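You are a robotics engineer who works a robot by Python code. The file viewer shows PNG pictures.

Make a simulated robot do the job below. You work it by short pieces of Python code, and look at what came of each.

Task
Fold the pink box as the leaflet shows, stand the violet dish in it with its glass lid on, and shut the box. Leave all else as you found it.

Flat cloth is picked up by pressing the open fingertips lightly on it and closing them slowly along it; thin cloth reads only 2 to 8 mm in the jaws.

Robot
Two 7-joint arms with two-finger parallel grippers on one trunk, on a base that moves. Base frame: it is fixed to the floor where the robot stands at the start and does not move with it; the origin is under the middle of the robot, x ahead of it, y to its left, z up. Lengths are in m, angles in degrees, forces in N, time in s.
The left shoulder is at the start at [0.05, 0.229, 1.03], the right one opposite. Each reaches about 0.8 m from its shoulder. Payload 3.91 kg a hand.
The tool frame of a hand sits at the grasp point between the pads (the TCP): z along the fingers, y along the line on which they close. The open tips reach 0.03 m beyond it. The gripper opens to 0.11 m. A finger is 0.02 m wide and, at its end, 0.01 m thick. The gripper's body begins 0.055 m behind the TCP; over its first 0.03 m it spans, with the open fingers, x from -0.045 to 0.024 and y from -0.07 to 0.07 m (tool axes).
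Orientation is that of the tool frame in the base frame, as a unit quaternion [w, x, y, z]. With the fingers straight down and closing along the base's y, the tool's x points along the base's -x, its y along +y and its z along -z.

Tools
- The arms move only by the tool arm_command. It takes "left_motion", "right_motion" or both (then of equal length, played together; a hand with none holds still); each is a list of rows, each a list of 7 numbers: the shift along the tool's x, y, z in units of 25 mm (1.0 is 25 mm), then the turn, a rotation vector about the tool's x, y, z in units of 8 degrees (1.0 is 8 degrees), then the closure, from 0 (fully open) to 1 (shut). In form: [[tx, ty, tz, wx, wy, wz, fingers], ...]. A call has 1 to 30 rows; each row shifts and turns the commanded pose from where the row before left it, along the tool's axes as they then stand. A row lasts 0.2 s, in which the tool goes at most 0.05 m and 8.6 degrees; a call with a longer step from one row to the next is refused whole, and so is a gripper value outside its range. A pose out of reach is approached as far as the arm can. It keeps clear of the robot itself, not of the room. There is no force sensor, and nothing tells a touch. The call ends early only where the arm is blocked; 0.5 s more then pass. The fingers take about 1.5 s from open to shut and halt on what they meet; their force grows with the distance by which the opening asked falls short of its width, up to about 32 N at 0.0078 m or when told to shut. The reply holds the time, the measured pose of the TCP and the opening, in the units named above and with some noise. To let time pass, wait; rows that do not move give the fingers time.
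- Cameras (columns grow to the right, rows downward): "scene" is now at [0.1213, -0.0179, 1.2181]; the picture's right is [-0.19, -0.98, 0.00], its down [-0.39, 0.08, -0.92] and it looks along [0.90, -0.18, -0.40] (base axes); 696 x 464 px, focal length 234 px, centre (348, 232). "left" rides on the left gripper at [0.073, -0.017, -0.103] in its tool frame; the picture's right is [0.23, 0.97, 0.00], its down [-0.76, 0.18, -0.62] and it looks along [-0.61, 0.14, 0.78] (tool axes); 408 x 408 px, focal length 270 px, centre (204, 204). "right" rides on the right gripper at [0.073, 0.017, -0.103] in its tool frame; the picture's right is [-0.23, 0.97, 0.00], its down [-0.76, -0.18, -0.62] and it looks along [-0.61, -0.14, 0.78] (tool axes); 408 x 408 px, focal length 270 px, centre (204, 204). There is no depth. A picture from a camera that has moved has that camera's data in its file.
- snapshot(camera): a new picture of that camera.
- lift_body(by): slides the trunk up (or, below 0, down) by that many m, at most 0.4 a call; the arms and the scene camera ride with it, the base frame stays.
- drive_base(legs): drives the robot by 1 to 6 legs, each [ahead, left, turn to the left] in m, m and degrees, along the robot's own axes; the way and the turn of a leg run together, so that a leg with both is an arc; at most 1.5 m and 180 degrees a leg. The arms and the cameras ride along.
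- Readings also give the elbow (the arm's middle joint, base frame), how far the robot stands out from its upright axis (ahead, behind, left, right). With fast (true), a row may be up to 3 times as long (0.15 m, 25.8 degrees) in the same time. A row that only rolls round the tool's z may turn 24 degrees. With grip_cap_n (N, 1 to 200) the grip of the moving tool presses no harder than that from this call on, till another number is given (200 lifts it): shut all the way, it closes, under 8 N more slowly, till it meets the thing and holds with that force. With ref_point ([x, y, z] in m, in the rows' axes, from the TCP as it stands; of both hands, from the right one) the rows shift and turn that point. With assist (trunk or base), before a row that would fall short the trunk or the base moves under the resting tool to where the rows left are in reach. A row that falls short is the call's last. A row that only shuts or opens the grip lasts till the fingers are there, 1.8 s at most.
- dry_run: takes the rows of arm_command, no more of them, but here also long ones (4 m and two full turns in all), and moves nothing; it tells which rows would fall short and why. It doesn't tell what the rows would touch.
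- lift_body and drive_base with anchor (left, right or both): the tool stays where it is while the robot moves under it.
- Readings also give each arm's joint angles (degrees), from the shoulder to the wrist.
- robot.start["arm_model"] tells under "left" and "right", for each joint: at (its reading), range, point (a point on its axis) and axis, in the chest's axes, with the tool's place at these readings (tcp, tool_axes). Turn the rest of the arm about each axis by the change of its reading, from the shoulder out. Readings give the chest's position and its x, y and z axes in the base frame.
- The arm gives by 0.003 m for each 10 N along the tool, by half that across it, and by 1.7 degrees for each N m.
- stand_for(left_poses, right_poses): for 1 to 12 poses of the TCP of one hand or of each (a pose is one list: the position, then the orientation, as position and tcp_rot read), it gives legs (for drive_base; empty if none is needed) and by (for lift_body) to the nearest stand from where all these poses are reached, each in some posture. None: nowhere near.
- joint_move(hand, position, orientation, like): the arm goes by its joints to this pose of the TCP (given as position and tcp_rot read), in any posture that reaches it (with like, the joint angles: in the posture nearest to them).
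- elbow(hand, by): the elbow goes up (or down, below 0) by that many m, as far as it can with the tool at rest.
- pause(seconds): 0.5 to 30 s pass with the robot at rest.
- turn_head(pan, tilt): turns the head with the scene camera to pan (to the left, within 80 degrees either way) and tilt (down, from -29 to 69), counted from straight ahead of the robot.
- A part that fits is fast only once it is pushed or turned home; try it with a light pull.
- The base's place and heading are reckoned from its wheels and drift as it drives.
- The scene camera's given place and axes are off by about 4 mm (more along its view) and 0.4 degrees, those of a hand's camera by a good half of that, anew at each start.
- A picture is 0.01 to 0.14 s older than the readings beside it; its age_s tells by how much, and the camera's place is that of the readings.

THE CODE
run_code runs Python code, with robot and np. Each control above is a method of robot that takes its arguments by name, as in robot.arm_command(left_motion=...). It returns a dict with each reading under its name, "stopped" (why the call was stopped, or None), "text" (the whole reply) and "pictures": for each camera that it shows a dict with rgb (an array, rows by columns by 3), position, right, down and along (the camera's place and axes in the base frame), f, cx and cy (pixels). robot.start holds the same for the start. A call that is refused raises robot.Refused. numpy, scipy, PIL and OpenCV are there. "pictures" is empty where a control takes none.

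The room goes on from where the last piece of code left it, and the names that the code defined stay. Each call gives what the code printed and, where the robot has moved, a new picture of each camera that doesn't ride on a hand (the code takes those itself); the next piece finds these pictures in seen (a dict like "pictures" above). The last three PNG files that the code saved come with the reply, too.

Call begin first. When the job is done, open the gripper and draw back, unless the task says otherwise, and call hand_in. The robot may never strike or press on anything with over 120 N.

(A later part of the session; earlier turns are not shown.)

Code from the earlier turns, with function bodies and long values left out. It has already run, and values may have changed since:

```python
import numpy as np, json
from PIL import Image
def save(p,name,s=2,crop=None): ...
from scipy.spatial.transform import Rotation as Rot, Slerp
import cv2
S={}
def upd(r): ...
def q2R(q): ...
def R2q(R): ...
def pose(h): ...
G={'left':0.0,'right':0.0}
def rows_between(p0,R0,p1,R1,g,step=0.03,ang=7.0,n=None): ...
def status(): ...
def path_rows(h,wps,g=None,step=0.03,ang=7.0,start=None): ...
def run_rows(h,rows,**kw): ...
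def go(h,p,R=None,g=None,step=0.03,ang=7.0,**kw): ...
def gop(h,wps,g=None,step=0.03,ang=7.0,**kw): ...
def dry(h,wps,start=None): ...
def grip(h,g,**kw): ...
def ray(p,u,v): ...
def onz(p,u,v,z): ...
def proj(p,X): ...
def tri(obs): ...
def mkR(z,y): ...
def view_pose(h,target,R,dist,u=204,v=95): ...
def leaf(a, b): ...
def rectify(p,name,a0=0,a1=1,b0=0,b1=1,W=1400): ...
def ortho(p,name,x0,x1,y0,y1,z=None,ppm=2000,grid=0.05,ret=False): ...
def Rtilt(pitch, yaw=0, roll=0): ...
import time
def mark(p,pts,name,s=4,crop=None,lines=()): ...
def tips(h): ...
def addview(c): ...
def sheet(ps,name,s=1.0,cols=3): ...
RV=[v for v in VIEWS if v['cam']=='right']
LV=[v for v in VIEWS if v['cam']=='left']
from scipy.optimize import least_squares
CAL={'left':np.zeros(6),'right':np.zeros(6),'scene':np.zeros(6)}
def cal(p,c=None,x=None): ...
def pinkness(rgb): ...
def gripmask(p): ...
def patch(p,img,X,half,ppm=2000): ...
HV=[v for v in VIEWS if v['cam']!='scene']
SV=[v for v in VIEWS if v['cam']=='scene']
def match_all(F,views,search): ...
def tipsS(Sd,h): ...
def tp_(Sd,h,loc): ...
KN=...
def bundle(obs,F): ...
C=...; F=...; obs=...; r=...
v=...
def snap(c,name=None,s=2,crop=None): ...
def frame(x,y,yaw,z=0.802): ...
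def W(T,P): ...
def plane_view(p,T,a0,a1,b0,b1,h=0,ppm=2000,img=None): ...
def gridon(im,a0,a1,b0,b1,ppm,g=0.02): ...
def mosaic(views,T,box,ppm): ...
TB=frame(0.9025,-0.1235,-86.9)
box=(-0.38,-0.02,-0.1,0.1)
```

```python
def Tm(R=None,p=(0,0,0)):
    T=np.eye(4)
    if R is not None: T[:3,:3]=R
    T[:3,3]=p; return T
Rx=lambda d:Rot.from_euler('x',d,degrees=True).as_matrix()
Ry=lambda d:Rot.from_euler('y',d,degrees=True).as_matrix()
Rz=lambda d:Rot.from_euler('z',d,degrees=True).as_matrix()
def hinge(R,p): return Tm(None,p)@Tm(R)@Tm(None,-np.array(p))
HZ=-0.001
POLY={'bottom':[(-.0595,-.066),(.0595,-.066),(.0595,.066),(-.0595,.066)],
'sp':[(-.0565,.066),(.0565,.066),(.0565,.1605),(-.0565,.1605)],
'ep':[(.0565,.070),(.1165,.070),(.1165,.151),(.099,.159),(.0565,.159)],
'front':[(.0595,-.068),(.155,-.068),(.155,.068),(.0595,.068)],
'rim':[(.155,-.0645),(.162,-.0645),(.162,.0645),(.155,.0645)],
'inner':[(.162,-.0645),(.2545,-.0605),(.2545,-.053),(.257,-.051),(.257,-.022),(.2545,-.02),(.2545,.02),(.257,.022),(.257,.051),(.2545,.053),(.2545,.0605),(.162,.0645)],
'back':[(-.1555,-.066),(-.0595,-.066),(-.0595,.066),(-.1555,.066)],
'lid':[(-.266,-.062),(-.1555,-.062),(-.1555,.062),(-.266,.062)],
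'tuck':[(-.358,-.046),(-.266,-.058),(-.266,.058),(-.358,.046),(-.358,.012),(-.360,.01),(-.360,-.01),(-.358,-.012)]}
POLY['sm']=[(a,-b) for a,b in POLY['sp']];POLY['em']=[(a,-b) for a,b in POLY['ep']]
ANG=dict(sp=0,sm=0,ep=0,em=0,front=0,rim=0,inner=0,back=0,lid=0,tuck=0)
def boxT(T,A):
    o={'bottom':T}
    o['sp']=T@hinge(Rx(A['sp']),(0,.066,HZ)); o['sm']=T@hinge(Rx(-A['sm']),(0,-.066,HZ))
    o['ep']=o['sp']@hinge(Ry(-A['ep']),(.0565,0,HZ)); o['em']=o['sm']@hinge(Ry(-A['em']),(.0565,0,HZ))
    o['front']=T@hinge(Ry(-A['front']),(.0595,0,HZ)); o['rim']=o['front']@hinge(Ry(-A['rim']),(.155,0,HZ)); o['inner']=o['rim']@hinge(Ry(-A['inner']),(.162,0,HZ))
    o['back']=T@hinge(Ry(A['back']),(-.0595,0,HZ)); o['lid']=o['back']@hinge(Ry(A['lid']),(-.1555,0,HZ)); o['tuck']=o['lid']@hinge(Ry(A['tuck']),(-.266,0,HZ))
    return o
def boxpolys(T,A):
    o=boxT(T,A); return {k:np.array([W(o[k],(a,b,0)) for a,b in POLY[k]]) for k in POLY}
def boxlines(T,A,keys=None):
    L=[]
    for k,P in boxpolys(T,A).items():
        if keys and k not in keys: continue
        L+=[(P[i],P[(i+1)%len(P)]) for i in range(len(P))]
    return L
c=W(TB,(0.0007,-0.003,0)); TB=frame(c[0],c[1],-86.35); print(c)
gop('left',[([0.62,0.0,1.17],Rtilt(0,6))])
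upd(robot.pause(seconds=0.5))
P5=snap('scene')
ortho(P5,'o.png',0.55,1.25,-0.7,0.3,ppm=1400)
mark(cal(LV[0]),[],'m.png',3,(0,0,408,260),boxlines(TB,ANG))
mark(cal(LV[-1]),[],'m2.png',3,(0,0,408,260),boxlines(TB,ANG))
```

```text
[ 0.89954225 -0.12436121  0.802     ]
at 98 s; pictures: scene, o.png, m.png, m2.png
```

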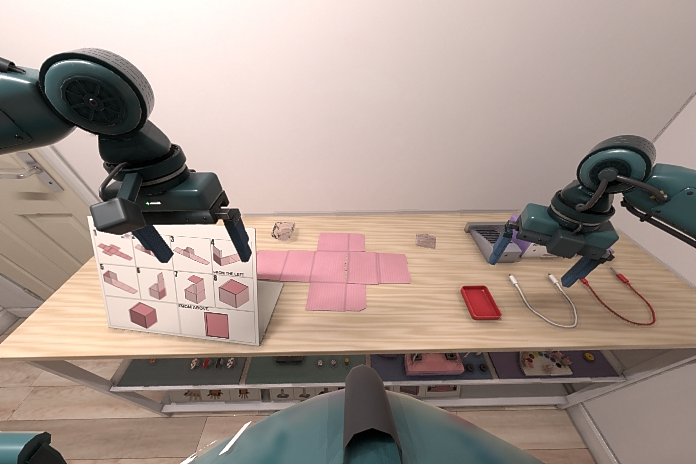

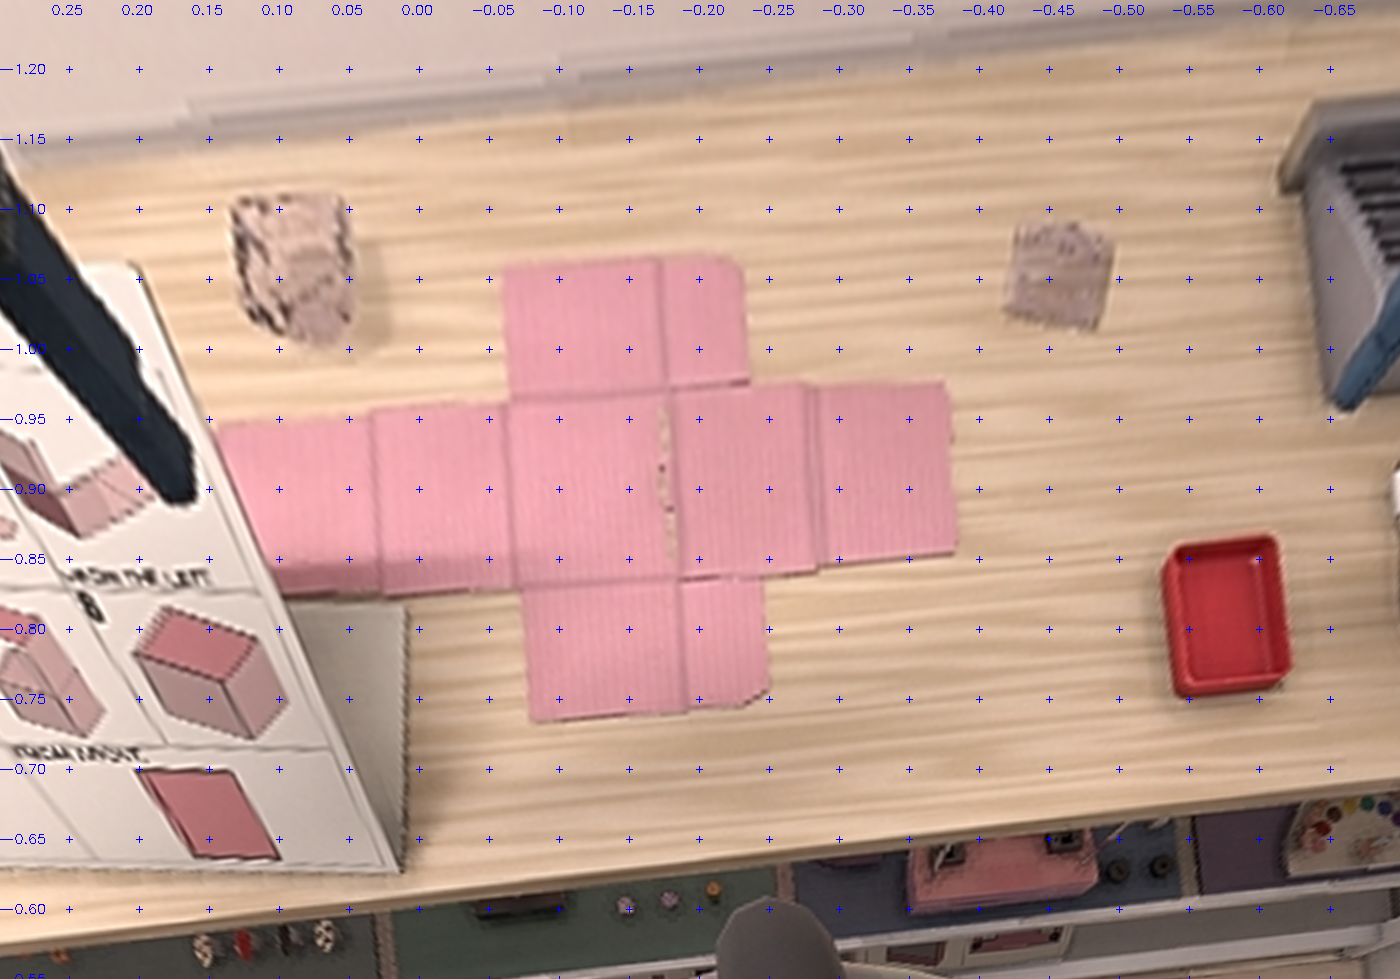

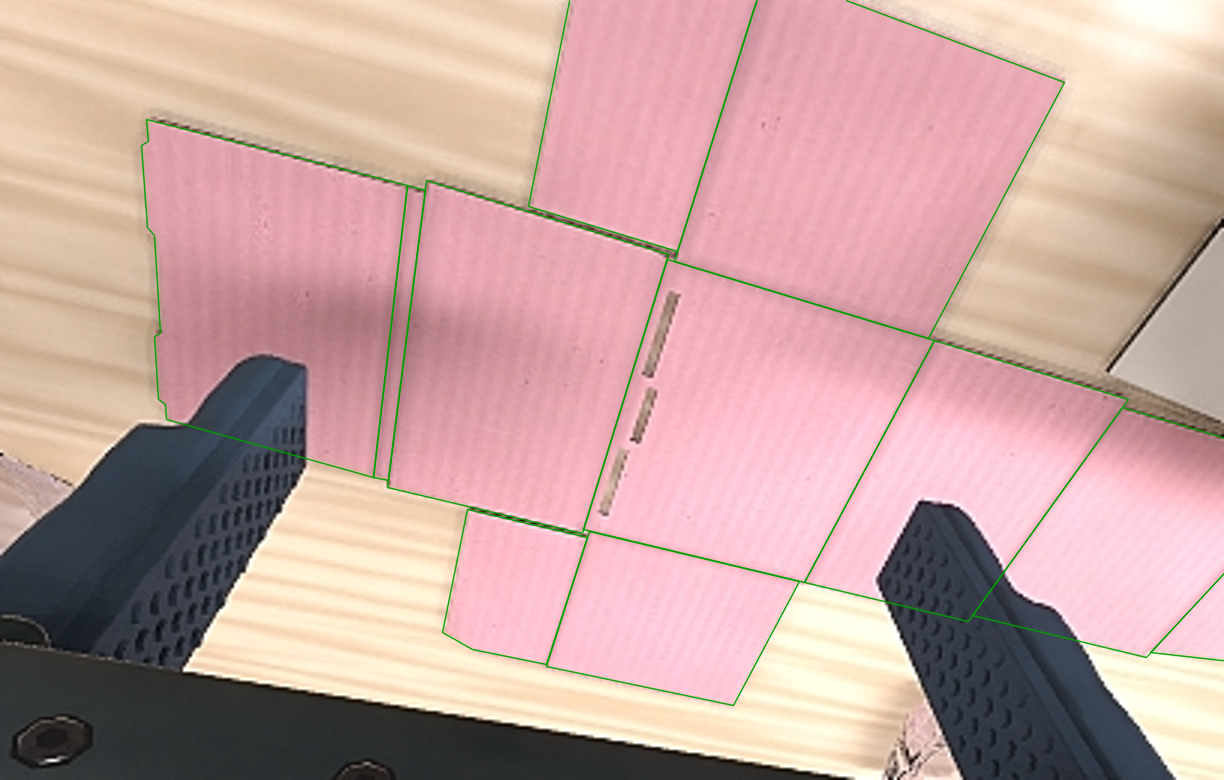

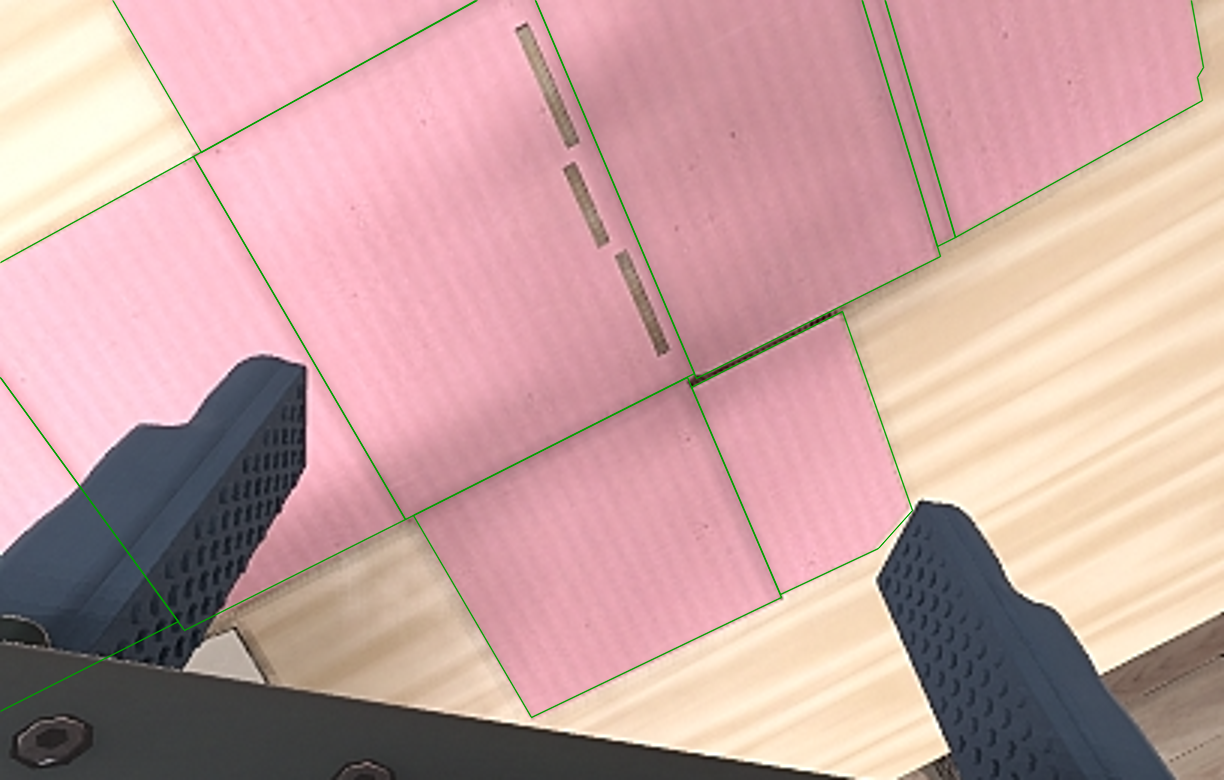

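```python
from matplotlib.path import Path as MPath
```

```text
Traceback (most recent call last):
  File "code29", line 2, in <module>
    from matplotlib.path import Path as MPath
ModuleNotFoundError: No module named 'matplotlib'
at 98 s; pictures: none, as the robot has not moved
```

```python
from scipy.ndimage import distance_transform_edt, map_coordinates
from scipy.optimize import minimize
occ=np.zeros((1000,1400),np.uint8) # x 0.4..1.4, y -0.9..0.5 mm
def ij(P): return np.array([[(y+0.9)*1000,(x-0.4)*1000] for x,y in P]).round().astype(np.int32)
cv2.fillPoly(occ,[ij([(0.628,0.012),(0.817,0.008),(0.826,0.43),(0.635,0.43)])],1)
cv2.fillPoly(occ,[ij([(0.750,-0.54),(0.862,-0.53),(0.867,-0.61),(0.755,-0.625)])],1)
cv2.fillPoly(occ,[ij([(1.11,0.5),(1.265,-0.9),(1.39,-0.9),(1.39,0.5)])],1)
cv2.circle(occ,tuple(int(t) for t in ij([(1.04,0.075)])[0]),48,1,-1);cv2.circle(occ,tuple(int(t) for t in ij([(1.05,-0.455)])[0]),48,1,-1)
sd=(distance_transform_edt(1-occ)-distance_transform_edt(occ))/1000
OUT=np.vstack([np.linspace(a,b,8) for a,b in boxlines(np.eye(4),ANG)])[:,:2]
def clear(x,y,yaw):
    c,s=np.cos(np.radians(yaw)),np.sin(np.radians(yaw))
    X=x+c*OUT[:,0]-s*OUT[:,1];Y=y+s*OUT[:,0]+c*OUT[:,1]
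    return map_coordinates(sd,[(X-0.4)*1000,(Y+0.9)*1000],order=1,mode='nearest').min()
start=np.array([0.8995,-0.1244,-86.35]);end=np.array([0.805,-0.305,-173.5])
yaws=[-88,-95,-105,-115,-125,-140,-155]
def build(v): return np.vstack([start,np.column_stack([v.reshape(-1,2),yaws]),end])
def cost(v):
    Pp=build(v);c=0
    for i in range(len(Pp)-1):
        for t in np.linspace(0,1,5)[1:]:
            c+=np.exp(-clear(*(Pp[i]*(1-t)+Pp[i+1]*t))/0.008)
    return c+3*np.sum(np.diff(Pp[:,:2],axis=0)**2)
v0=np.array([[0.91,-0.2],[0.88,-0.24],[0.85,-0.25],[0.82,-0.26],[0.80,-0.27],[0.80,-0.28],[0.80,-0.29]]).ravel()
s=minimize(cost,v0,method='Powell',options=dict(maxiter=6,xtol=1e-3))
DP=build(s.x)
for i,q in enumerate(DP): print(np.round(q,3),round(clear(*q),3), round(min(clear(*(DP[i]*(1-t)+DP[min(i+1,len(DP)-1)]*t)) for t in np.linspace(0,1,9)),3))
```

```text
[  0.9    -0.124 -86.35 ] 0.0 0.0
[  0.92   -0.173 -88.   ] 0.019 0.019
[  0.886  -0.236 -95.   ] 0.027 0.021
[   0.833   -0.25  -105.   ] 0.021 0.019
[   0.783   -0.263 -115.   ] 0.023 0.023
[   0.751   -0.302 -125.   ] 0.05 0.05
[   0.744   -0.285 -140.   ] 0.06 0.06
[   0.755   -0.289 -155.   ] 0.068 0.031
[   0.805   -0.305 -173.5  ] 0.031 0.031
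at 98 s; pictures: none, as the robot has not moved
```

```python
def settle(h,p,R,n=2):
    for i in range(n):
        p0,R0=pose(h)
        if np.linalg.norm(p0-p)<0.0006 and np.degrees(Rot.from_matrix(R0.T@R).magnitude())<0.35: break
        go(h,p,R)
def rel(h,d,n=1,g=None,**kw):
    p,R=pose(h)
    if g is not None: G[h]=g
    return run_rows(h,rows_between(p,R,p+np.array(d,float),R,G[h],n=n),**kw)
def press_pose(q,z):
    T=frame(*q); P=W(T,(0,-0.095,0)); P[2]=z
    return P,Rtilt(0,q[2]-90)
P,R=press_pose(DP[0],0.802+0.03+0.008)
wps=[(P+[0,-0.03,0.1],R),(P,R)]+[press_pose(q,0.832) for q in DP[1:]]
G['right']=0.27
print(dry('right',wps))
gop('right',wps[:2]); settle('right',P,R)
status()
log=[]
for i in range(11):
    rel('right',[0,0,-0.001]); log.append(S['right_position'][2])
    if i>2 and log[-3]-log[-1]<0.0008: break
print(log)
```

```text
every row is in reach
left [6.2300e-01 4.0000e-04 1.1712e+00] z [-0.004 -0.    -1.   ] y [-0.106  0.994  0.   ] gap 0.1098 j [116.6, 58.7, -97.4, 123.5, 110.1, -95.4, 65.3]
right [ 0.8058 -0.1314  0.8381] z [-0.002 -0.002 -1.   ] y [ 0.066 -0.998  0.002] gap 0.0801 j [62.6, -17.9, -80.7, 25.0, -117.5, 74.0, 46.6]
base [0.2933, -0.2551, 5.3] chest [0.2916, -0.2546, 1.2513] t 103.9
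[0.8368, 0.835, 0.835, 0.834, 0.8328, 0.8325, 0.8325]
at 107 s; pictures: scene
```

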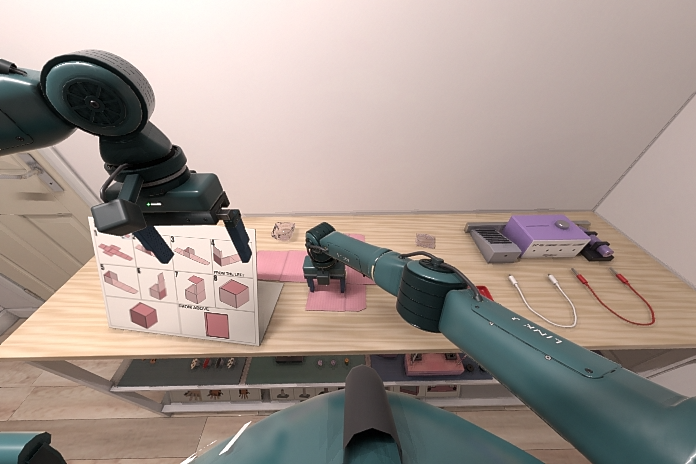

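```python
log=[]
for dz in[-1,-1,0,1,1,1,1,1,1]:
    rel('right',[0,0,dz*0.001]); log.append((dz,S['right_position'],S['chest position'][2]))
for l in log: print(l)
```

```text
(-1, [0.8058, -0.131, 0.8325], 1.2498)
(-1, [0.8058, -0.131, 0.8325], 1.2497)
(0, [0.8058, -0.131, 0.8325], 1.2497)
(1, [0.8058, -0.131, 0.8325], 1.2496)
(1, [0.8058, -0.131, 0.8325], 1.2496)
(1, [0.8058, -0.131, 0.8325], 1.2497)
(1, [0.8049, -0.1329, 0.8325], 1.2497)
(1, [0.8061, -0.1329, 0.8336], 1.2497)
(1, [0.8035, -0.1305, 0.8345], 1.2497)
at 111 s; pictures: scene
```

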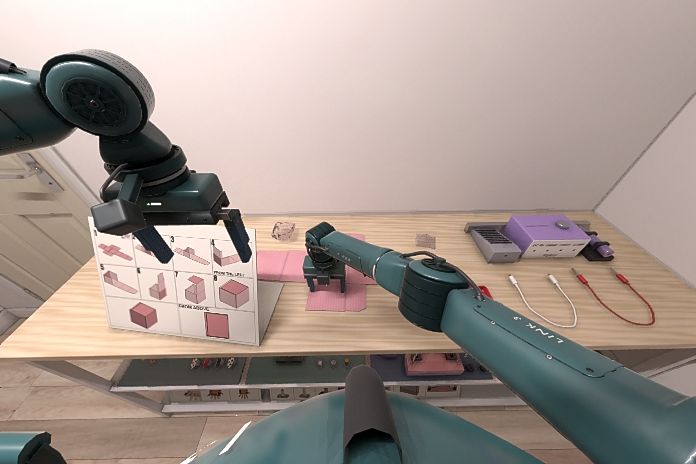

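```python
rel('right',[0,0,0.008])
ps=[];ms=[]
for i in range(8):
    d=np.array([0.01*np.cos(i*1.0),0.01*np.sin(i*1.0),0.003*(i%2)])
    rel('right',d);rel('right',-d)
    ps.append(snap('right'));ms.append(np.array(S['right_position']))
def gray(im): return cv2.cvtColor(np.clip(im,0,255).astype(np.uint8),cv2.COLOR_RGB2GRAY).astype(np.float32)
save(ps[0],'r.png',2)
ref=pinkness(ps[0]['rgb'])[:200]
for p,m in zip(ps,ms):
    wm=np.eye(2,3,dtype=np.float32)
    cc,wm=cv2.findTransformECC(ref,pinkness(p['rgb'])[:200],wm,cv2.MOTION_TRANSLATION,(3,50,1e-5),gripmask(p)[:200],5)
    X=W(TB,(0,-0.09,0))
    print(np.round((m-ms[0])*1000,1),np.round((p['position']-ps[0]['position'])*1000,1),'image shift',np.round(wm[:,2],2),'pred',np.round(proj(p,X)-proj(ps[0],X),2))
```

```text
[0. 0. 0.] [0. 0. 0.] image shift [-0.  0.] pred [0. 0.]
[-0.9  1.2  0.3] [-1.8 -0.  -2.1] image shift [-0.1   0.14] pred [-0.85 -1.39]
[-1.1  0.5  1.5] [-2.5 -1.   0.3] image shift [-1.17 -0.82] pred [-2.05 -3.91]
[-3.2  0.9  1. ] [-2.5  1.2 -1.4] image shift [ 0.85 -2.13] pred [ 1.39 -3.94]
[-1.3  0.7  2.5] [-2.   1.7 -0.2] image shift [ 0.83 -3.  ] pred [ 2.04 -3.85]
[-1.4  0.6  0.3] [-2.4  0.7 -1.8] image shift [ 0.55 -2.29] pred [ 0.53 -3.24]
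[-0.9  1.4 -1.9] [-2.6  1.  -2.3] image shift [ 1.26 -1.91] pred [ 0.86 -2.7 ]
[-0.7  0.3  2.5] [-2.8 -0.  -1.2] image shift [-0.62 -1.15] pred [-1.   -3.28]
at 123 s; pictures: scene, r.png
```

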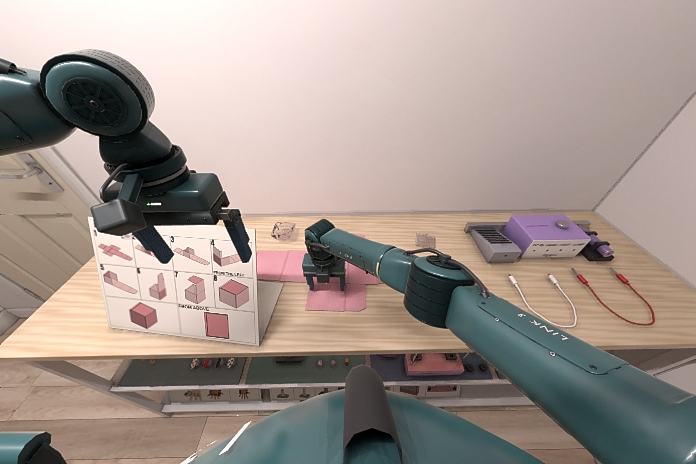

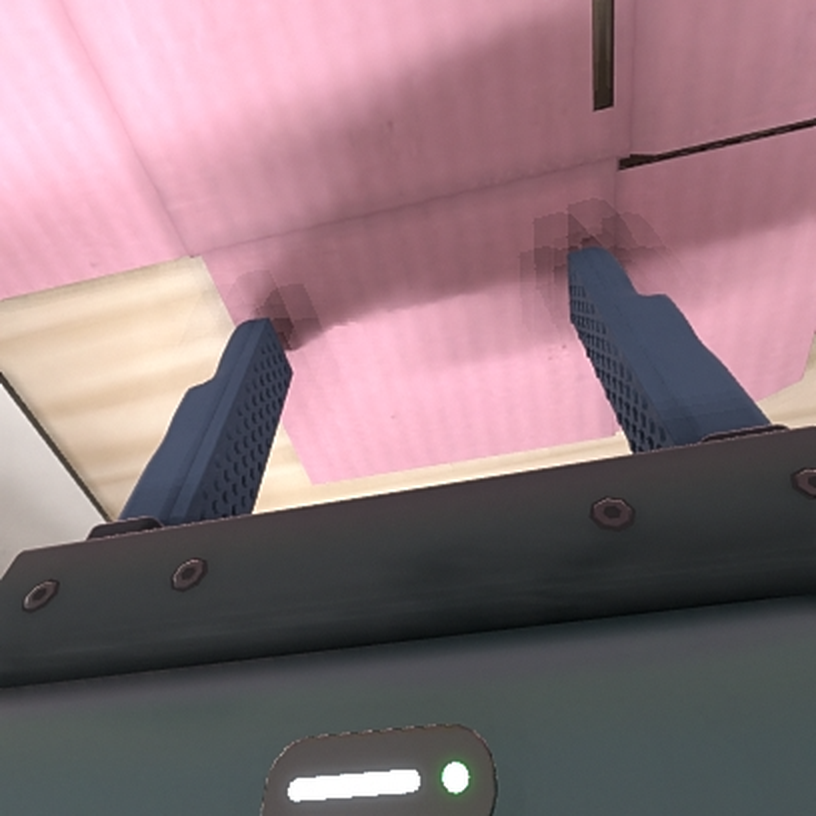

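```python
CMD={};NUP={}
def reinit(h=None):
    for k in([h] if h else ['left','right']): CMD[k]=pose(k);NUP[k]=1
reinit(); CMD['right']=(np.mean(ms,0),CMD['right'][1]);NUP['right']=4
def fuse(h):
    NUP[h]+=1;k=max(1/NUP[h],0.25)
    p,R=CMD[h];pm,Rm=pose(h)
    CMD[h]=(p+k*(pm-p),R@Rot.from_rotvec(k*Rot.from_matrix(R.T@Rm).as_rotvec()).as_matrix())
def integrate(h,rows):
    p,R=CMD[h]
    for r in rows:
        p=p+R@np.array(r[:3])*0.025; R=R@Rot.from_rotvec(np.radians(np.array(r[3:6])*8)).as_matrix()
    CMD[h]=(p,R)
def send(RW,free=True,**kw):
    n=max(len(v) for v in RW.values())
    RW={h:v+[[0,0,0,0,0,0,v[-1][6]]]*(n-len(v)) for h,v in RW.items()}
    for i in range(0,n,30):
        r=upd(robot.arm_command(**{h+'_motion':v[i:i+30] for h,v in RW.items()},**kw))
        if r['stopped']:
            print('STOPPED',r['stopped'],r['text'][:400])
            for h in RW: reinit(h)
            raise RuntimeError('stopped')
        for h,v in RW.items(): integrate(h,v[i:i+30])
    for h in RW:
        G[h]=RW[h][-1][6]
        e=pose(h)[0]-CMD[h][0]
        if free is True or (free and h in free):
            if np.linalg.norm(e)>0.005: print('!!',h,'off by',np.round(e*1000,1))
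            else: fuse(h)
    return r
def path_rows(h,wps,g=None,step=0.03,ang=7.0,start=None):
    p,R=start if start is not None else CMD[h]
    if g is None: g=G[h]
    rows=[]
    for w in wps:
        p1=np.array(w[0],float);R1=R if w[1] is None else w[1]
        if len(w)>2: g=w[2]
        rows+=rows_between(p,R,p1,R1,g,step,ang)
        p,R=p1,R1
    return rows
def gop(h,wps,g=None,step=0.03,ang=7.0,free=True,**kw):
    return send({h:path_rows(h,wps,g,step,ang)},free,**kw)
def go(h,p,R=None,g=None,step=0.03,ang=7.0,free=True,**kw): return gop(h,[(p,R)],g,step,ang,free,**kw)
def rel(h,d,step=0.03,g=None,free=True,**kw): return go(h,CMD[h][0]+np.array(d,float),None,g,step,7.0,free,**kw)
def grip(h,g,**kw): return send({h:[[0,0,0,0,0,0,g]]},False,**kw)
def err(h):
    p,R=CMD[h];pm,Rm=pose(h)
    return np.round((pm-p)*1000,1),np.round(np.degrees(Rot.from_matrix(Rm@R.T).as_rotvec()),1)
def settle(h,p,R,n=2):
    for i in range(n):
        gop(h,[(np.array(p)+[0,0,0.003],R),(p,R)])
P,R=press_pose(DP[0],0.838); settle('right',P,R,2); print(err('right'))
go('right',press_pose(DP[0],0.830)[0],R,step=0.004,free=False); print(err('right'))
go('right',*press_pose(DP[1],0.830),step=0.008,free=False); print(err('right'))
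p=snap('scene'); mark(p,[],'m.png',3,(200,180,520,370),boxlines(frame(*DP[1]),ANG))
p=snap('right'); mark(p,[],'m2.png',2,(0,0,408,280),boxlines(frame(*DP[1]),ANG))
```

```text
(array([ 0.2,  0.1, -0.8]), array([-0.1, -0.1, -0.4]))
(array([ 0.1, -1. ,  2.6]), array([ 0. , -0.1, -0.1]))
(array([-0.9, -1. ,  1.9]), array([ 0. , -0. , -0.1]))
at 127 s; pictures: scene, m.png, m2.png
```

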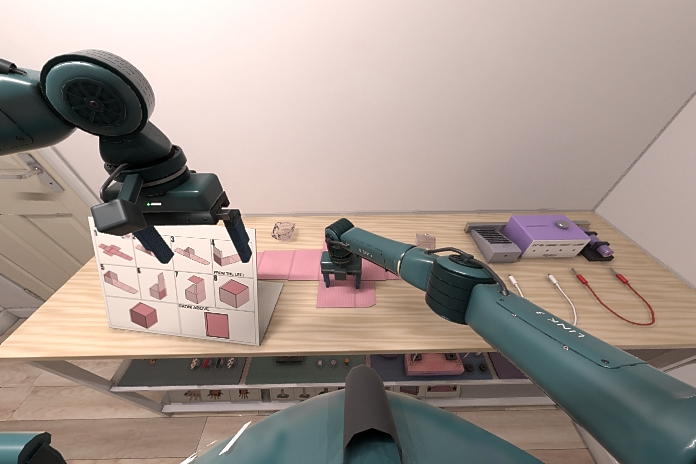

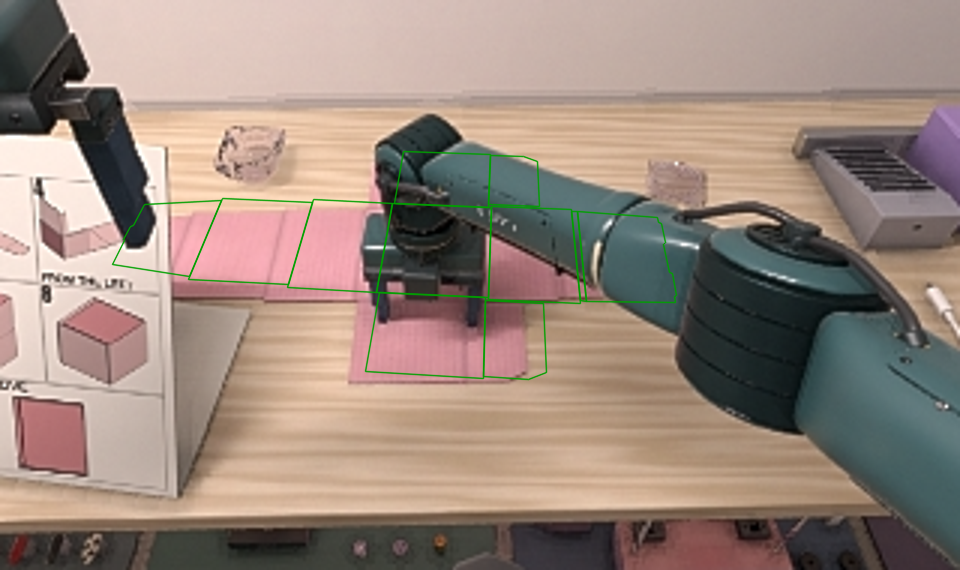

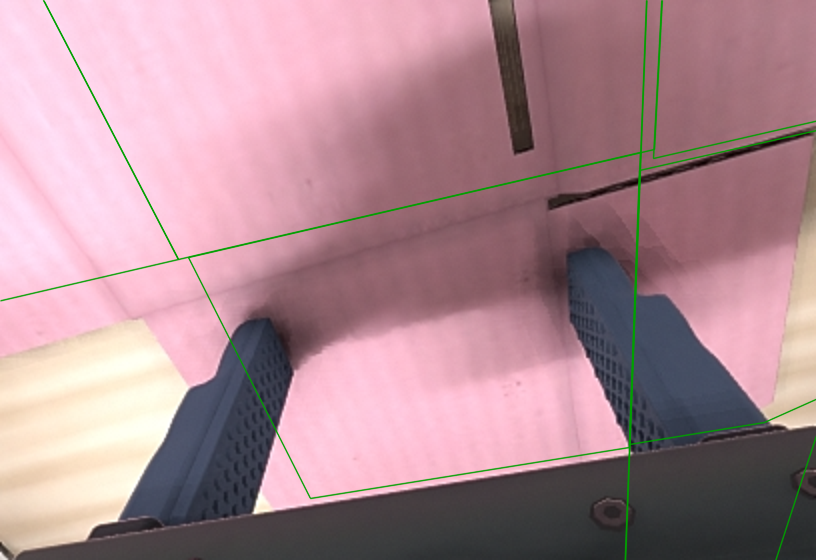

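```python
SLOTS=[[(.051,.018),(.0555,.018),(.0555,.055),(.051,.055)],[(.051,-.018),(.0555,-.018),(.0555,-.055),(.051,-.055)],[(.047,-.0135),(.0515,-.0135),(.0515,.0135),(.047,.0135)]]
def projN(p,P):
    D=np.asarray(P)-p['position'];z=np.maximum(D@p['along'],0.01)
    return np.column_stack([p['cx']+p['f']*(D@p['right'])/z,p['cy']+p['f']*(D@p['down'])/z])
def clipnear(p,P,zn=0.02):
    z=(P-p['position'])@p['along'];out=[]
    for i in range(len(P)):
        j=(i+1)%len(P)
        if z[i]>=zn: out.append(P[i])
        if (z[i]>=zn)!=(z[j]>=zn): out.append(P[i]+(P[j]-P[i])*(zn-z[i])/(z[j]-z[i]))
    return np.array(out)
def render(p,T,A,ss=3):
    H,Wd=p['rgb'].shape[:2];im=np.zeros((H*ss,Wd*ss),np.uint8)
    def fill(P,c):
        P=clipnear(p,P)
        if len(P)>=3: cv2.fillPoly(im,[np.round((np.clip(projN(p,P),-3000,3000)*ss-0.5)*16).astype(np.int32)],c,cv2.LINE_8,4)
    PP=boxpolys(T,A); fill(PP.pop('bottom'),255)
    for s in SLOTS: fill(np.array([W(T,(a,b,0)) for a,b in s]),0)
    for P in PP.values(): fill(P,255)
    return cv2.resize(im,(Wd,H),interpolation=cv2.INTER_AREA).astype(np.float32)/255
def validmask(p):
    m=gripmask(p); f=p['rgb'].astype(int)
    m[cv2.dilate(cv2.morphologyEx((f.sum(-1)<130).astype(np.uint8),cv2.MORPH_OPEN,np.ones((4,4))),np.ones((5,5)))>0]=0
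    if p['cam']=='scene': # leaflet
        L=np.array([[0.78,0.44,1.07],[0.775,0.0,1.07],[0.625,0.0,0.8],[0.63,0.44,0.8]])
        cv2.fillPoly(m,[projN(p,L).astype(np.int32)],0)
    return m
def fit(ps,q,A,keys=(),pose_free=True,sig=(6,2.5,1.0),verbose=True,prior=None):
    q=np.array(q,float);A=dict(A);keys=list(keys)
    data=[(p,pinkness(p['rgb']),validmask(p).astype(np.float32)) for p in ps]
    def un(x):
        A2=dict(A);A2.update({k:x[3+i] for i,k in enumerate(keys)})
        return (np.array([x[0]/1000,x[1]/1000,x[2]/3]) if pose_free else q),A2
    x=np.r_[q[0]*1000,q[1]*1000,q[2]*3,[A[k] for k in keys]]
    idx=list(range(0 if pose_free else 3,len(x)))
    for sg in sig:
        def res(x):
            qq,A2=un(x);T=frame(*qq);out=[]
            for p,pk,m in data:
                s=sg*(0.6 if p['cam']=='scene' else 1)
                out.append(cv2.GaussianBlur((render(p,T,A2)-pk)*m,(0,0),s)[::max(1,int(s)),::max(1,int(s))].ravel())
            return np.concatenate(out)
        r=res(x)
        for it in range(8):
            J=[]
            for i in idx:
                d=np.zeros(len(x));d[i]=max(0.6,sg*0.3);J.append((res(x+d)-res(x-d))/(2*d[i]))
            J=np.array(J).T;H=J.T@J
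            dx=np.zeros(len(x));dx[idx]=-np.linalg.solve(H+np.eye(len(idx))*(1e-3*np.trace(H)/len(idx)+1e-6),J.T@r)
            ok=False
            for al in(2.0,1,0.4):
                r2=res(x+al*dx)
                if r2@r2<r@r: x=x+al*dx;r=r2;ok=True;break
            if not ok or np.abs(dx).max()<0.15: break
    qq,A2=un(x)
    if verbose: print('fit',np.round(qq,4),{k:round(float(A2[k]),1) for k in keys})
    return qq,A2
def overlay(p,q,A,name,s=None,crop=None,pts=()):
    if p['cam']=='scene': s=s or 4;crop=crop or (210,180,500,400)
    else: s=s or 2.5;crop=crop or (0,0,408,280)
    L=[]
    for a,b in boxlines(frame(*q),A):
        P=clipnear(p,np.array([a,b]))
        if len(P)>=2: L.append((P[0],P[1]))
    mark(p,pts,name,s,crop,L)
ps=[snap('scene'),snap('right')]
t0=time.time();Q,_=fit(ps,DP[1]+[-0.008,0.015,2],ANG);print(time.time()-t0,DP[1],clear(*Q))
overlay(ps[0],Q,ANG,'m.png');overlay(ps[1],Q,ANG,'m2.png')
```

```text
fit [  0.9107  -0.1464 -84.0659] {}
1.3185884952545166 [  0.92027846  -0.17260462 -88.        ] 0.002579247350473338
at 127 s; pictures: m.png, m2.png
```

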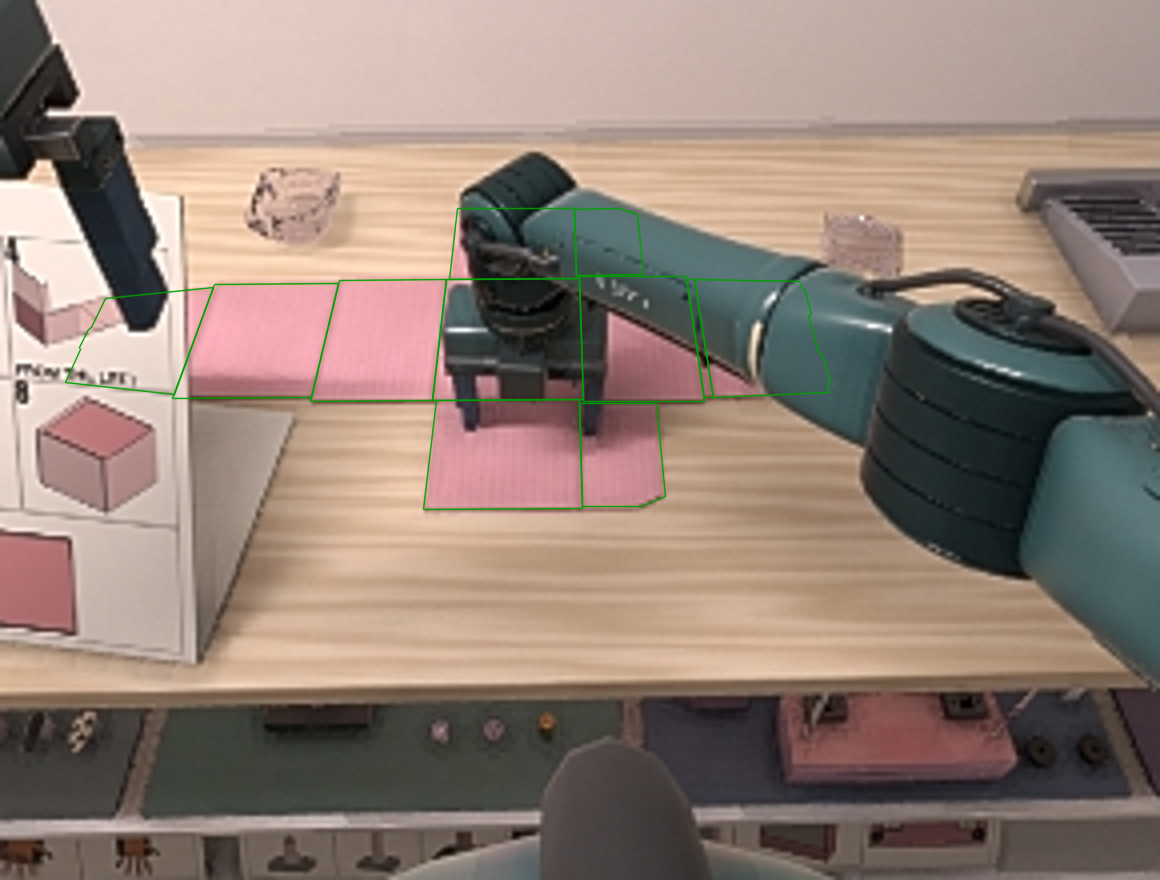

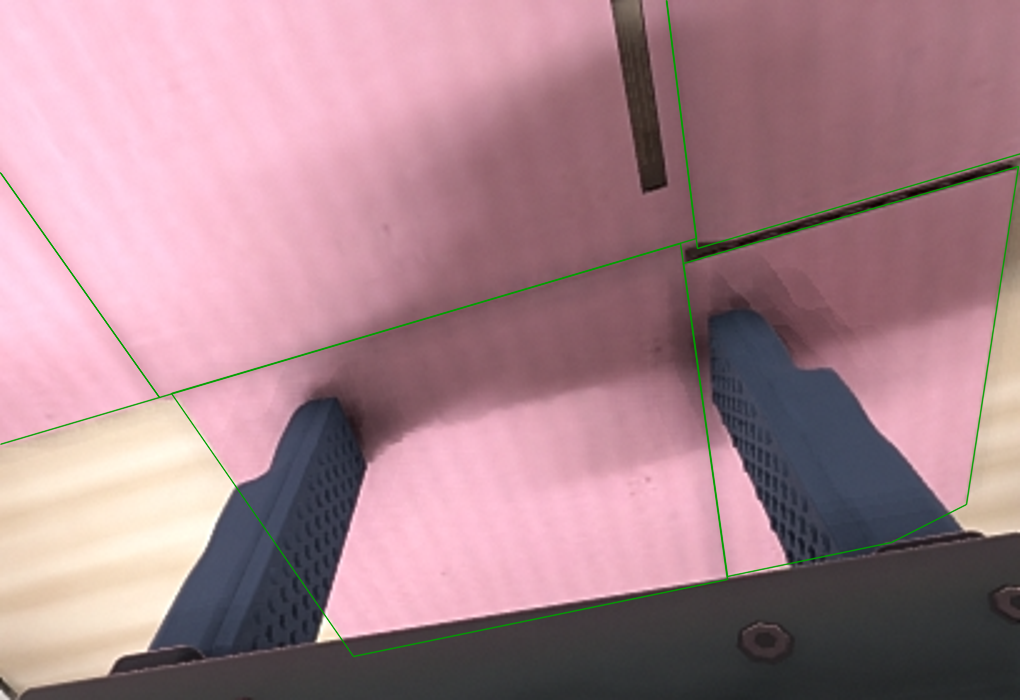

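```python
def slide(h,Q,Qt,z,step=0.008):
    p,R=CMD[h]; D=frame(*Qt)@np.linalg.inv(frame(*Q))
    p1=W(D,p);p1[2]=z
    go(h,p1,D[:3,:3]@R,step=step,ang=2.5,free=False)
def locate(Q,cams=('scene','right'),A=None,**kw):
    ps=[snap(c) for c in cams]; q,_=fit(ps,Q,A or ANG,**kw); return q,ps
rel('right',[0,0,-0.002],free=False)
Qt=Q+[0.008,-0.02,-3]
slide('right',Q,Qt,0.828); print(err('right'))
Q2,ps=locate((Q+Qt)/2); print((Q2-Q)/(Qt-Q)); Q=Q2
overlay(ps[0],Q,ANG,'m.png');overlay(ps[1],Q,ANG,'m2.png')
```

```text
(array([-0.5,  3.2,  4.3]), array([-0.1,  0. , -0.1]))
fit [  0.9165  -0.1581 -85.4624] {}
[0.72445071 0.58631904 0.46549538]
at 128 s; pictures: scene, m.png, m2.png
```

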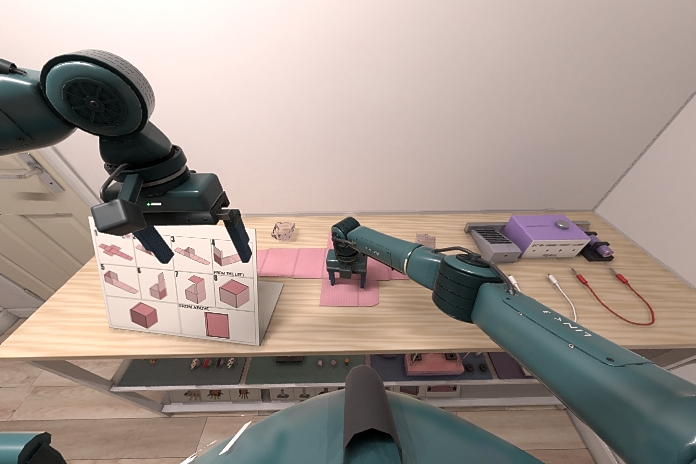

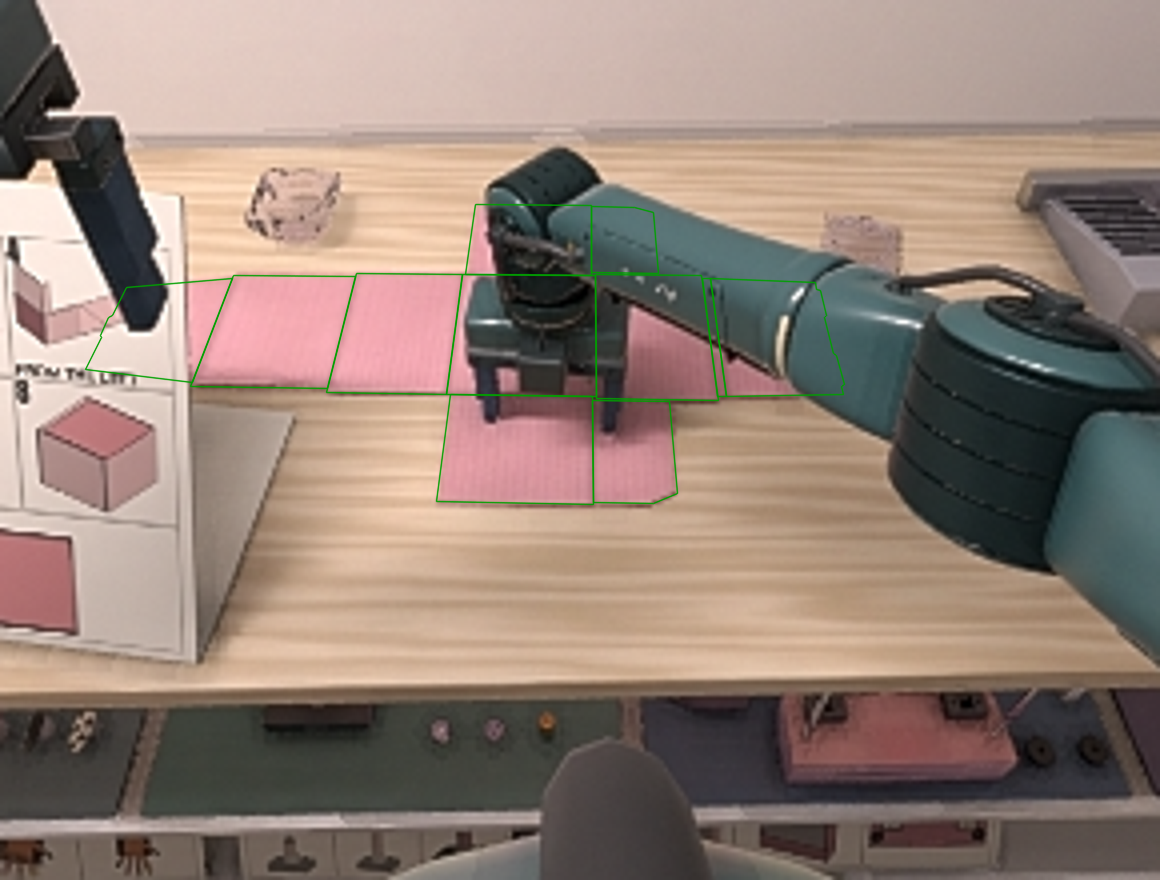

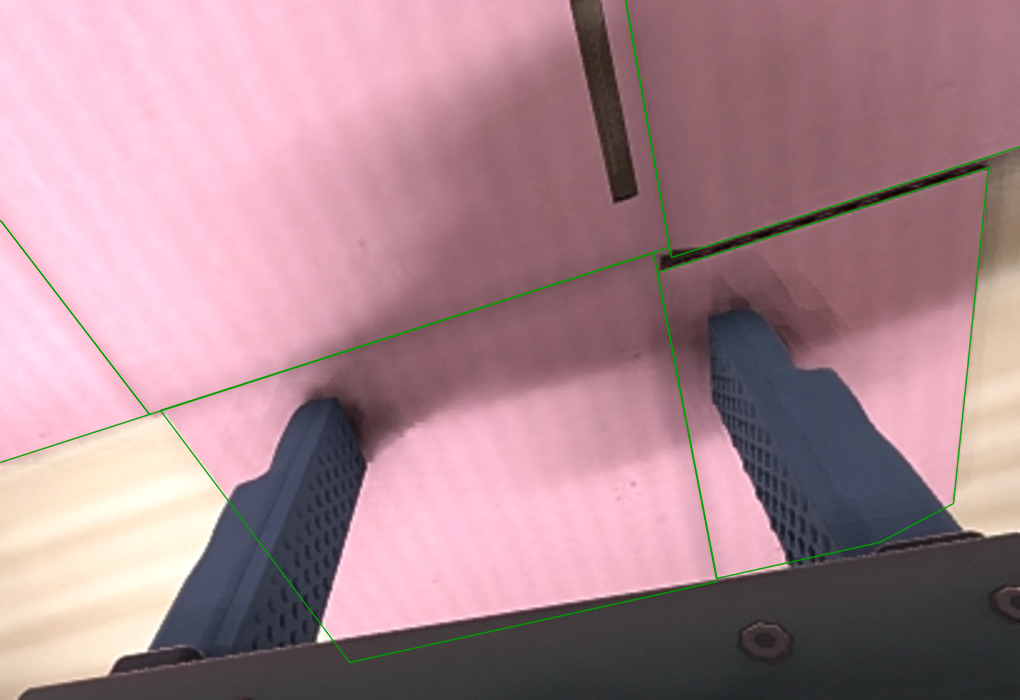

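```python
def stroke(h,Q,Qt,loc,gain=1/0.58,z=0.8292,yawoff=-90):
    Qe=Q+(Qt-Q)*gain
    T=frame(*Q); P=W(T,(loc[0],loc[1],0)); R=Rtilt(0,Q[2]+yawoff)
    c=CMD[h][0].copy(); c[2]=0.840
    gop(h,[(c,None),([P[0],P[1],0.840],R)],step=0.02)
    go(h,[P[0],P[1],z],R,step=0.005,free=False)
    slide(h,Q,Qe,z,step=0.01)
    e=err(h)
    c=CMD[h][0].copy(); c[2]=0.840; go(h,c,None,step=0.006)
    Q2,ps=locate(Qt,verbose=False)
    print('aim',np.round(Qt,3),'got',np.round(Q2,3),'clear',round(clear(*Q2),3),'err',e[0],S['right_joint angles'][6])
    return Q2,ps
def nextq(Q,Qt,dm=0.028,da=8):
    d=Qt-Q;f=min(1,dm/max(np.linalg.norm(d[:2]),1e-6),da/max(abs(d[2]),1e-6));return Q+d*f,f>=0.999
for tgt in DP[1:3]:
    for k in range(5):
        Qt,last=nextq(Q,tgt)
        Q,ps=stroke('right',Q,Qt,(0.03,-0.085))
        if last or clear(*Q)<0.008: break
overlay(ps[0],Q,ANG,'m.png',3,(180,180,560,400))
```

```text
aim [  0.92   -0.173 -88.   ] got [  0.919  -0.174 -85.884] clear 0.014 err [-0.1  3.1  3.5] 49.3
aim [  0.906  -0.198 -89.491] got [  0.898  -0.2   -87.963] clear 0.009 err [0.1 0.3 2.7] 58.5
aim [  0.889  -0.227 -93.136] got [  0.882  -0.224 -89.498] clear -0.001 err [3.3 3.6 3.6] 65.6
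at 140 s; pictures: scene, m.png
```

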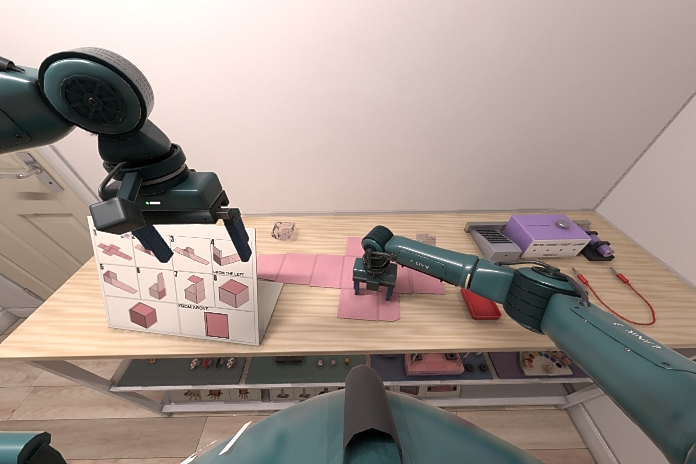

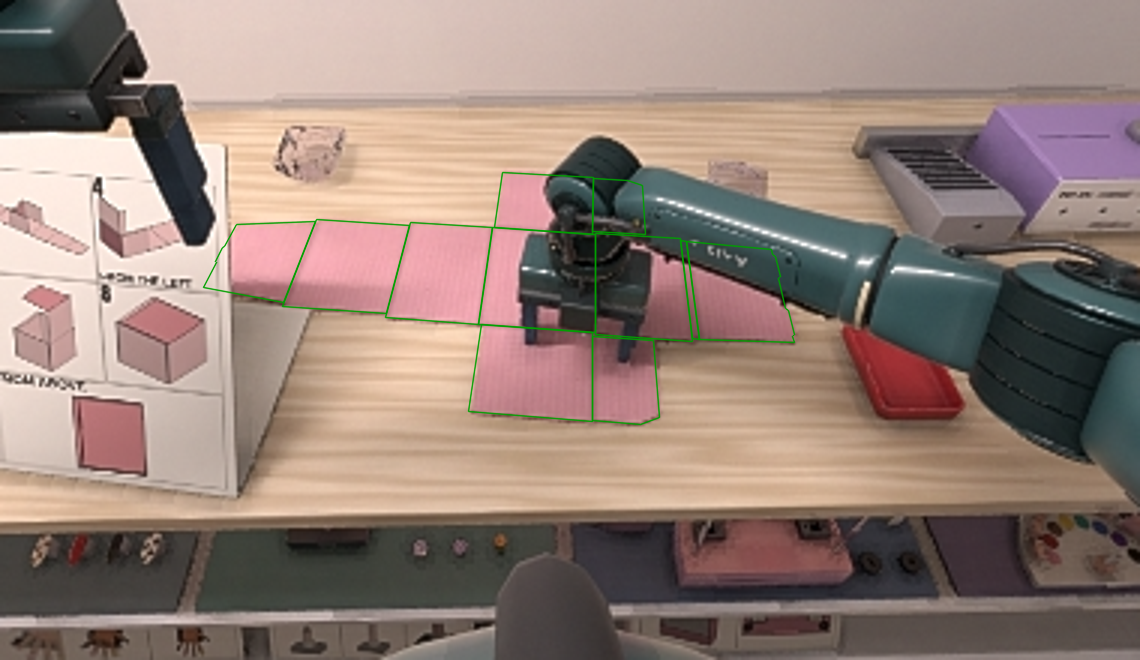

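```python
def pull(h,Q,loc,d,gain=1/0.58,z=0.8295,yawoff=-90,L=0.34):
    T=frame(*Q); P=W(T,(loc[0],loc[1],0)); R=Rtilt(0,Q[2]+yawoff); d=np.array([d[0],d[1],0.])
    P0=P-d*(gain-1)/2
    c=CMD[h][0].copy(); c[2]=0.842
    gop(h,[(c,None),([P0[0],P0[1],0.842],R)],step=0.025)
    gop(h,[([P0[0],P0[1],z],R)],step=0.006,free=False)
    P1=P0+d*gain;P1[2]=z
    go(h,P1,R,step=0.01,free=False); e=err(h)
    c=CMD[h][0].copy(); c[2]=0.842; go(h,c,None,step=0.006)
    dl=T[:3,:3].T@d; dy=np.degrees(dl[1]/L)*np.sign(loc[0])
    Pn=P+d; yaw=Q[2]+dy; cn=Pn-Rz(yaw)@np.array([loc[0],loc[1],0]); Qp=np.array([cn[0],cn[1],yaw])
    Q2,ps=locate(Qp,verbose=False)
    print('pred',np.round(Qp,3),'got',np.round(Q2,3),'clear',round(clear(*Q2),3),'err',e[0],S['right_joint angles'][6])
    return Q2,ps
grip('right',0.9)
Q,ps=pull('right',Q,(0.2,0),(-0.03,0.0))
Q,ps=pull('right',Q,(0.2,0),(-0.03,-0.005))
overlay(ps[0],Q,ANG,'m.png',3,(180,180,560,400))
```

```text
pred [  0.87   -0.224 -94.553] got [  0.866  -0.225 -93.232] clear -0.001 err [4.3 0.3 3.6] 40.5
pred [  0.853  -0.232 -98.232] got [  0.847  -0.231 -98.02 ] clear 0.001 err [ 2.6 -0.3  3.5] 48.5
at 151 s; pictures: scene, m.png
```

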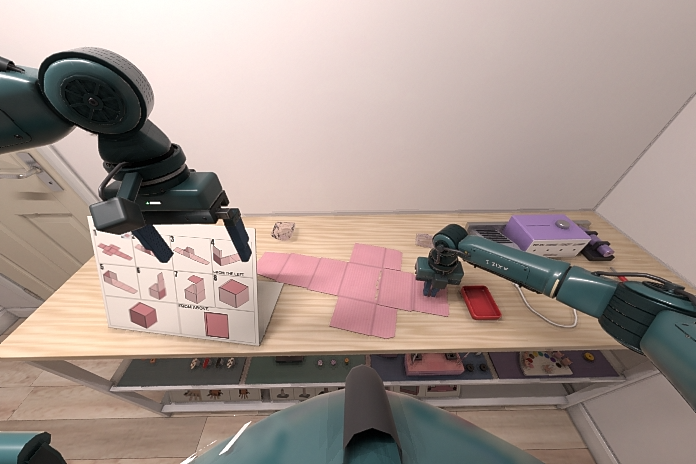

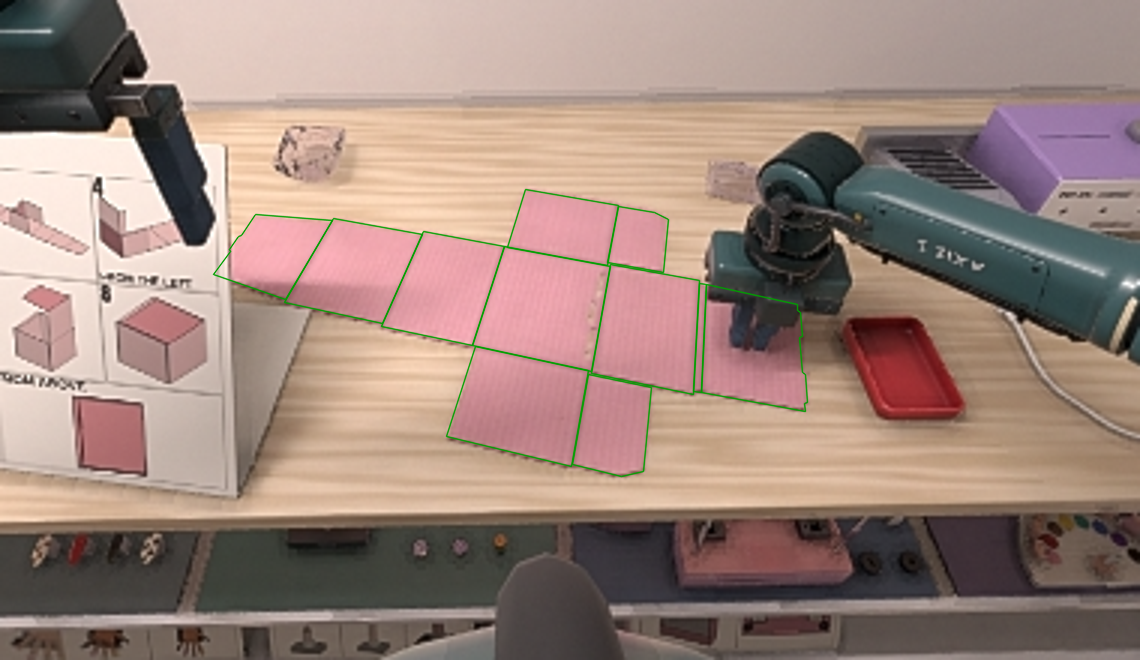

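```python
def pred(Q,loc,d,L=0.42):
    T=frame(*Q); P=W(T,(loc[0],loc[1],0));d=np.array([d[0],d[1],0.])
    dl=T[:3,:3].T@d; yaw=Q[2]+np.degrees(dl[1]/L)*np.sign(loc[0]); cn=P+d-Rz(yaw)@np.array([loc[0],loc[1],0]); return np.array([cn[0],cn[1],yaw])
for d in[(-0.03,-0.006),(-0.03,-0.008),(-0.028,-0.014),(-0.02,-0.02)]:
    qp=pred(Q,(0.2,0),d)
    if clear(*qp)<-0.003: print('skip',qp,clear(*qp));break
    Q,ps=pull('right',Q,(0.2,0),d,L=0.42,gain=1/0.62)
overlay(ps[0],Q,ANG,'m.png',3,(180,180,560,400))
```

```text
pred [   0.83    -0.239 -101.958] got [   0.83    -0.237 -101.491] clear 0.002 err [3.6 2.3 3.8] 58.4
pred [   0.813   -0.249 -105.284] got [   0.807   -0.25  -105.786] clear 0.0 err [0.9 0.3 3.1] 65.7
pred [   0.79    -0.267 -108.942] got [   0.788   -0.265 -108.932] clear 0.002 err [2.5 0.6 2.3] 72.2
pred [   0.774   -0.287 -110.628] got [   0.768   -0.292 -110.238] clear 0.006 err [0.9 3.3 3.1] 75.7
at 168 s; pictures: scene, m.png
```

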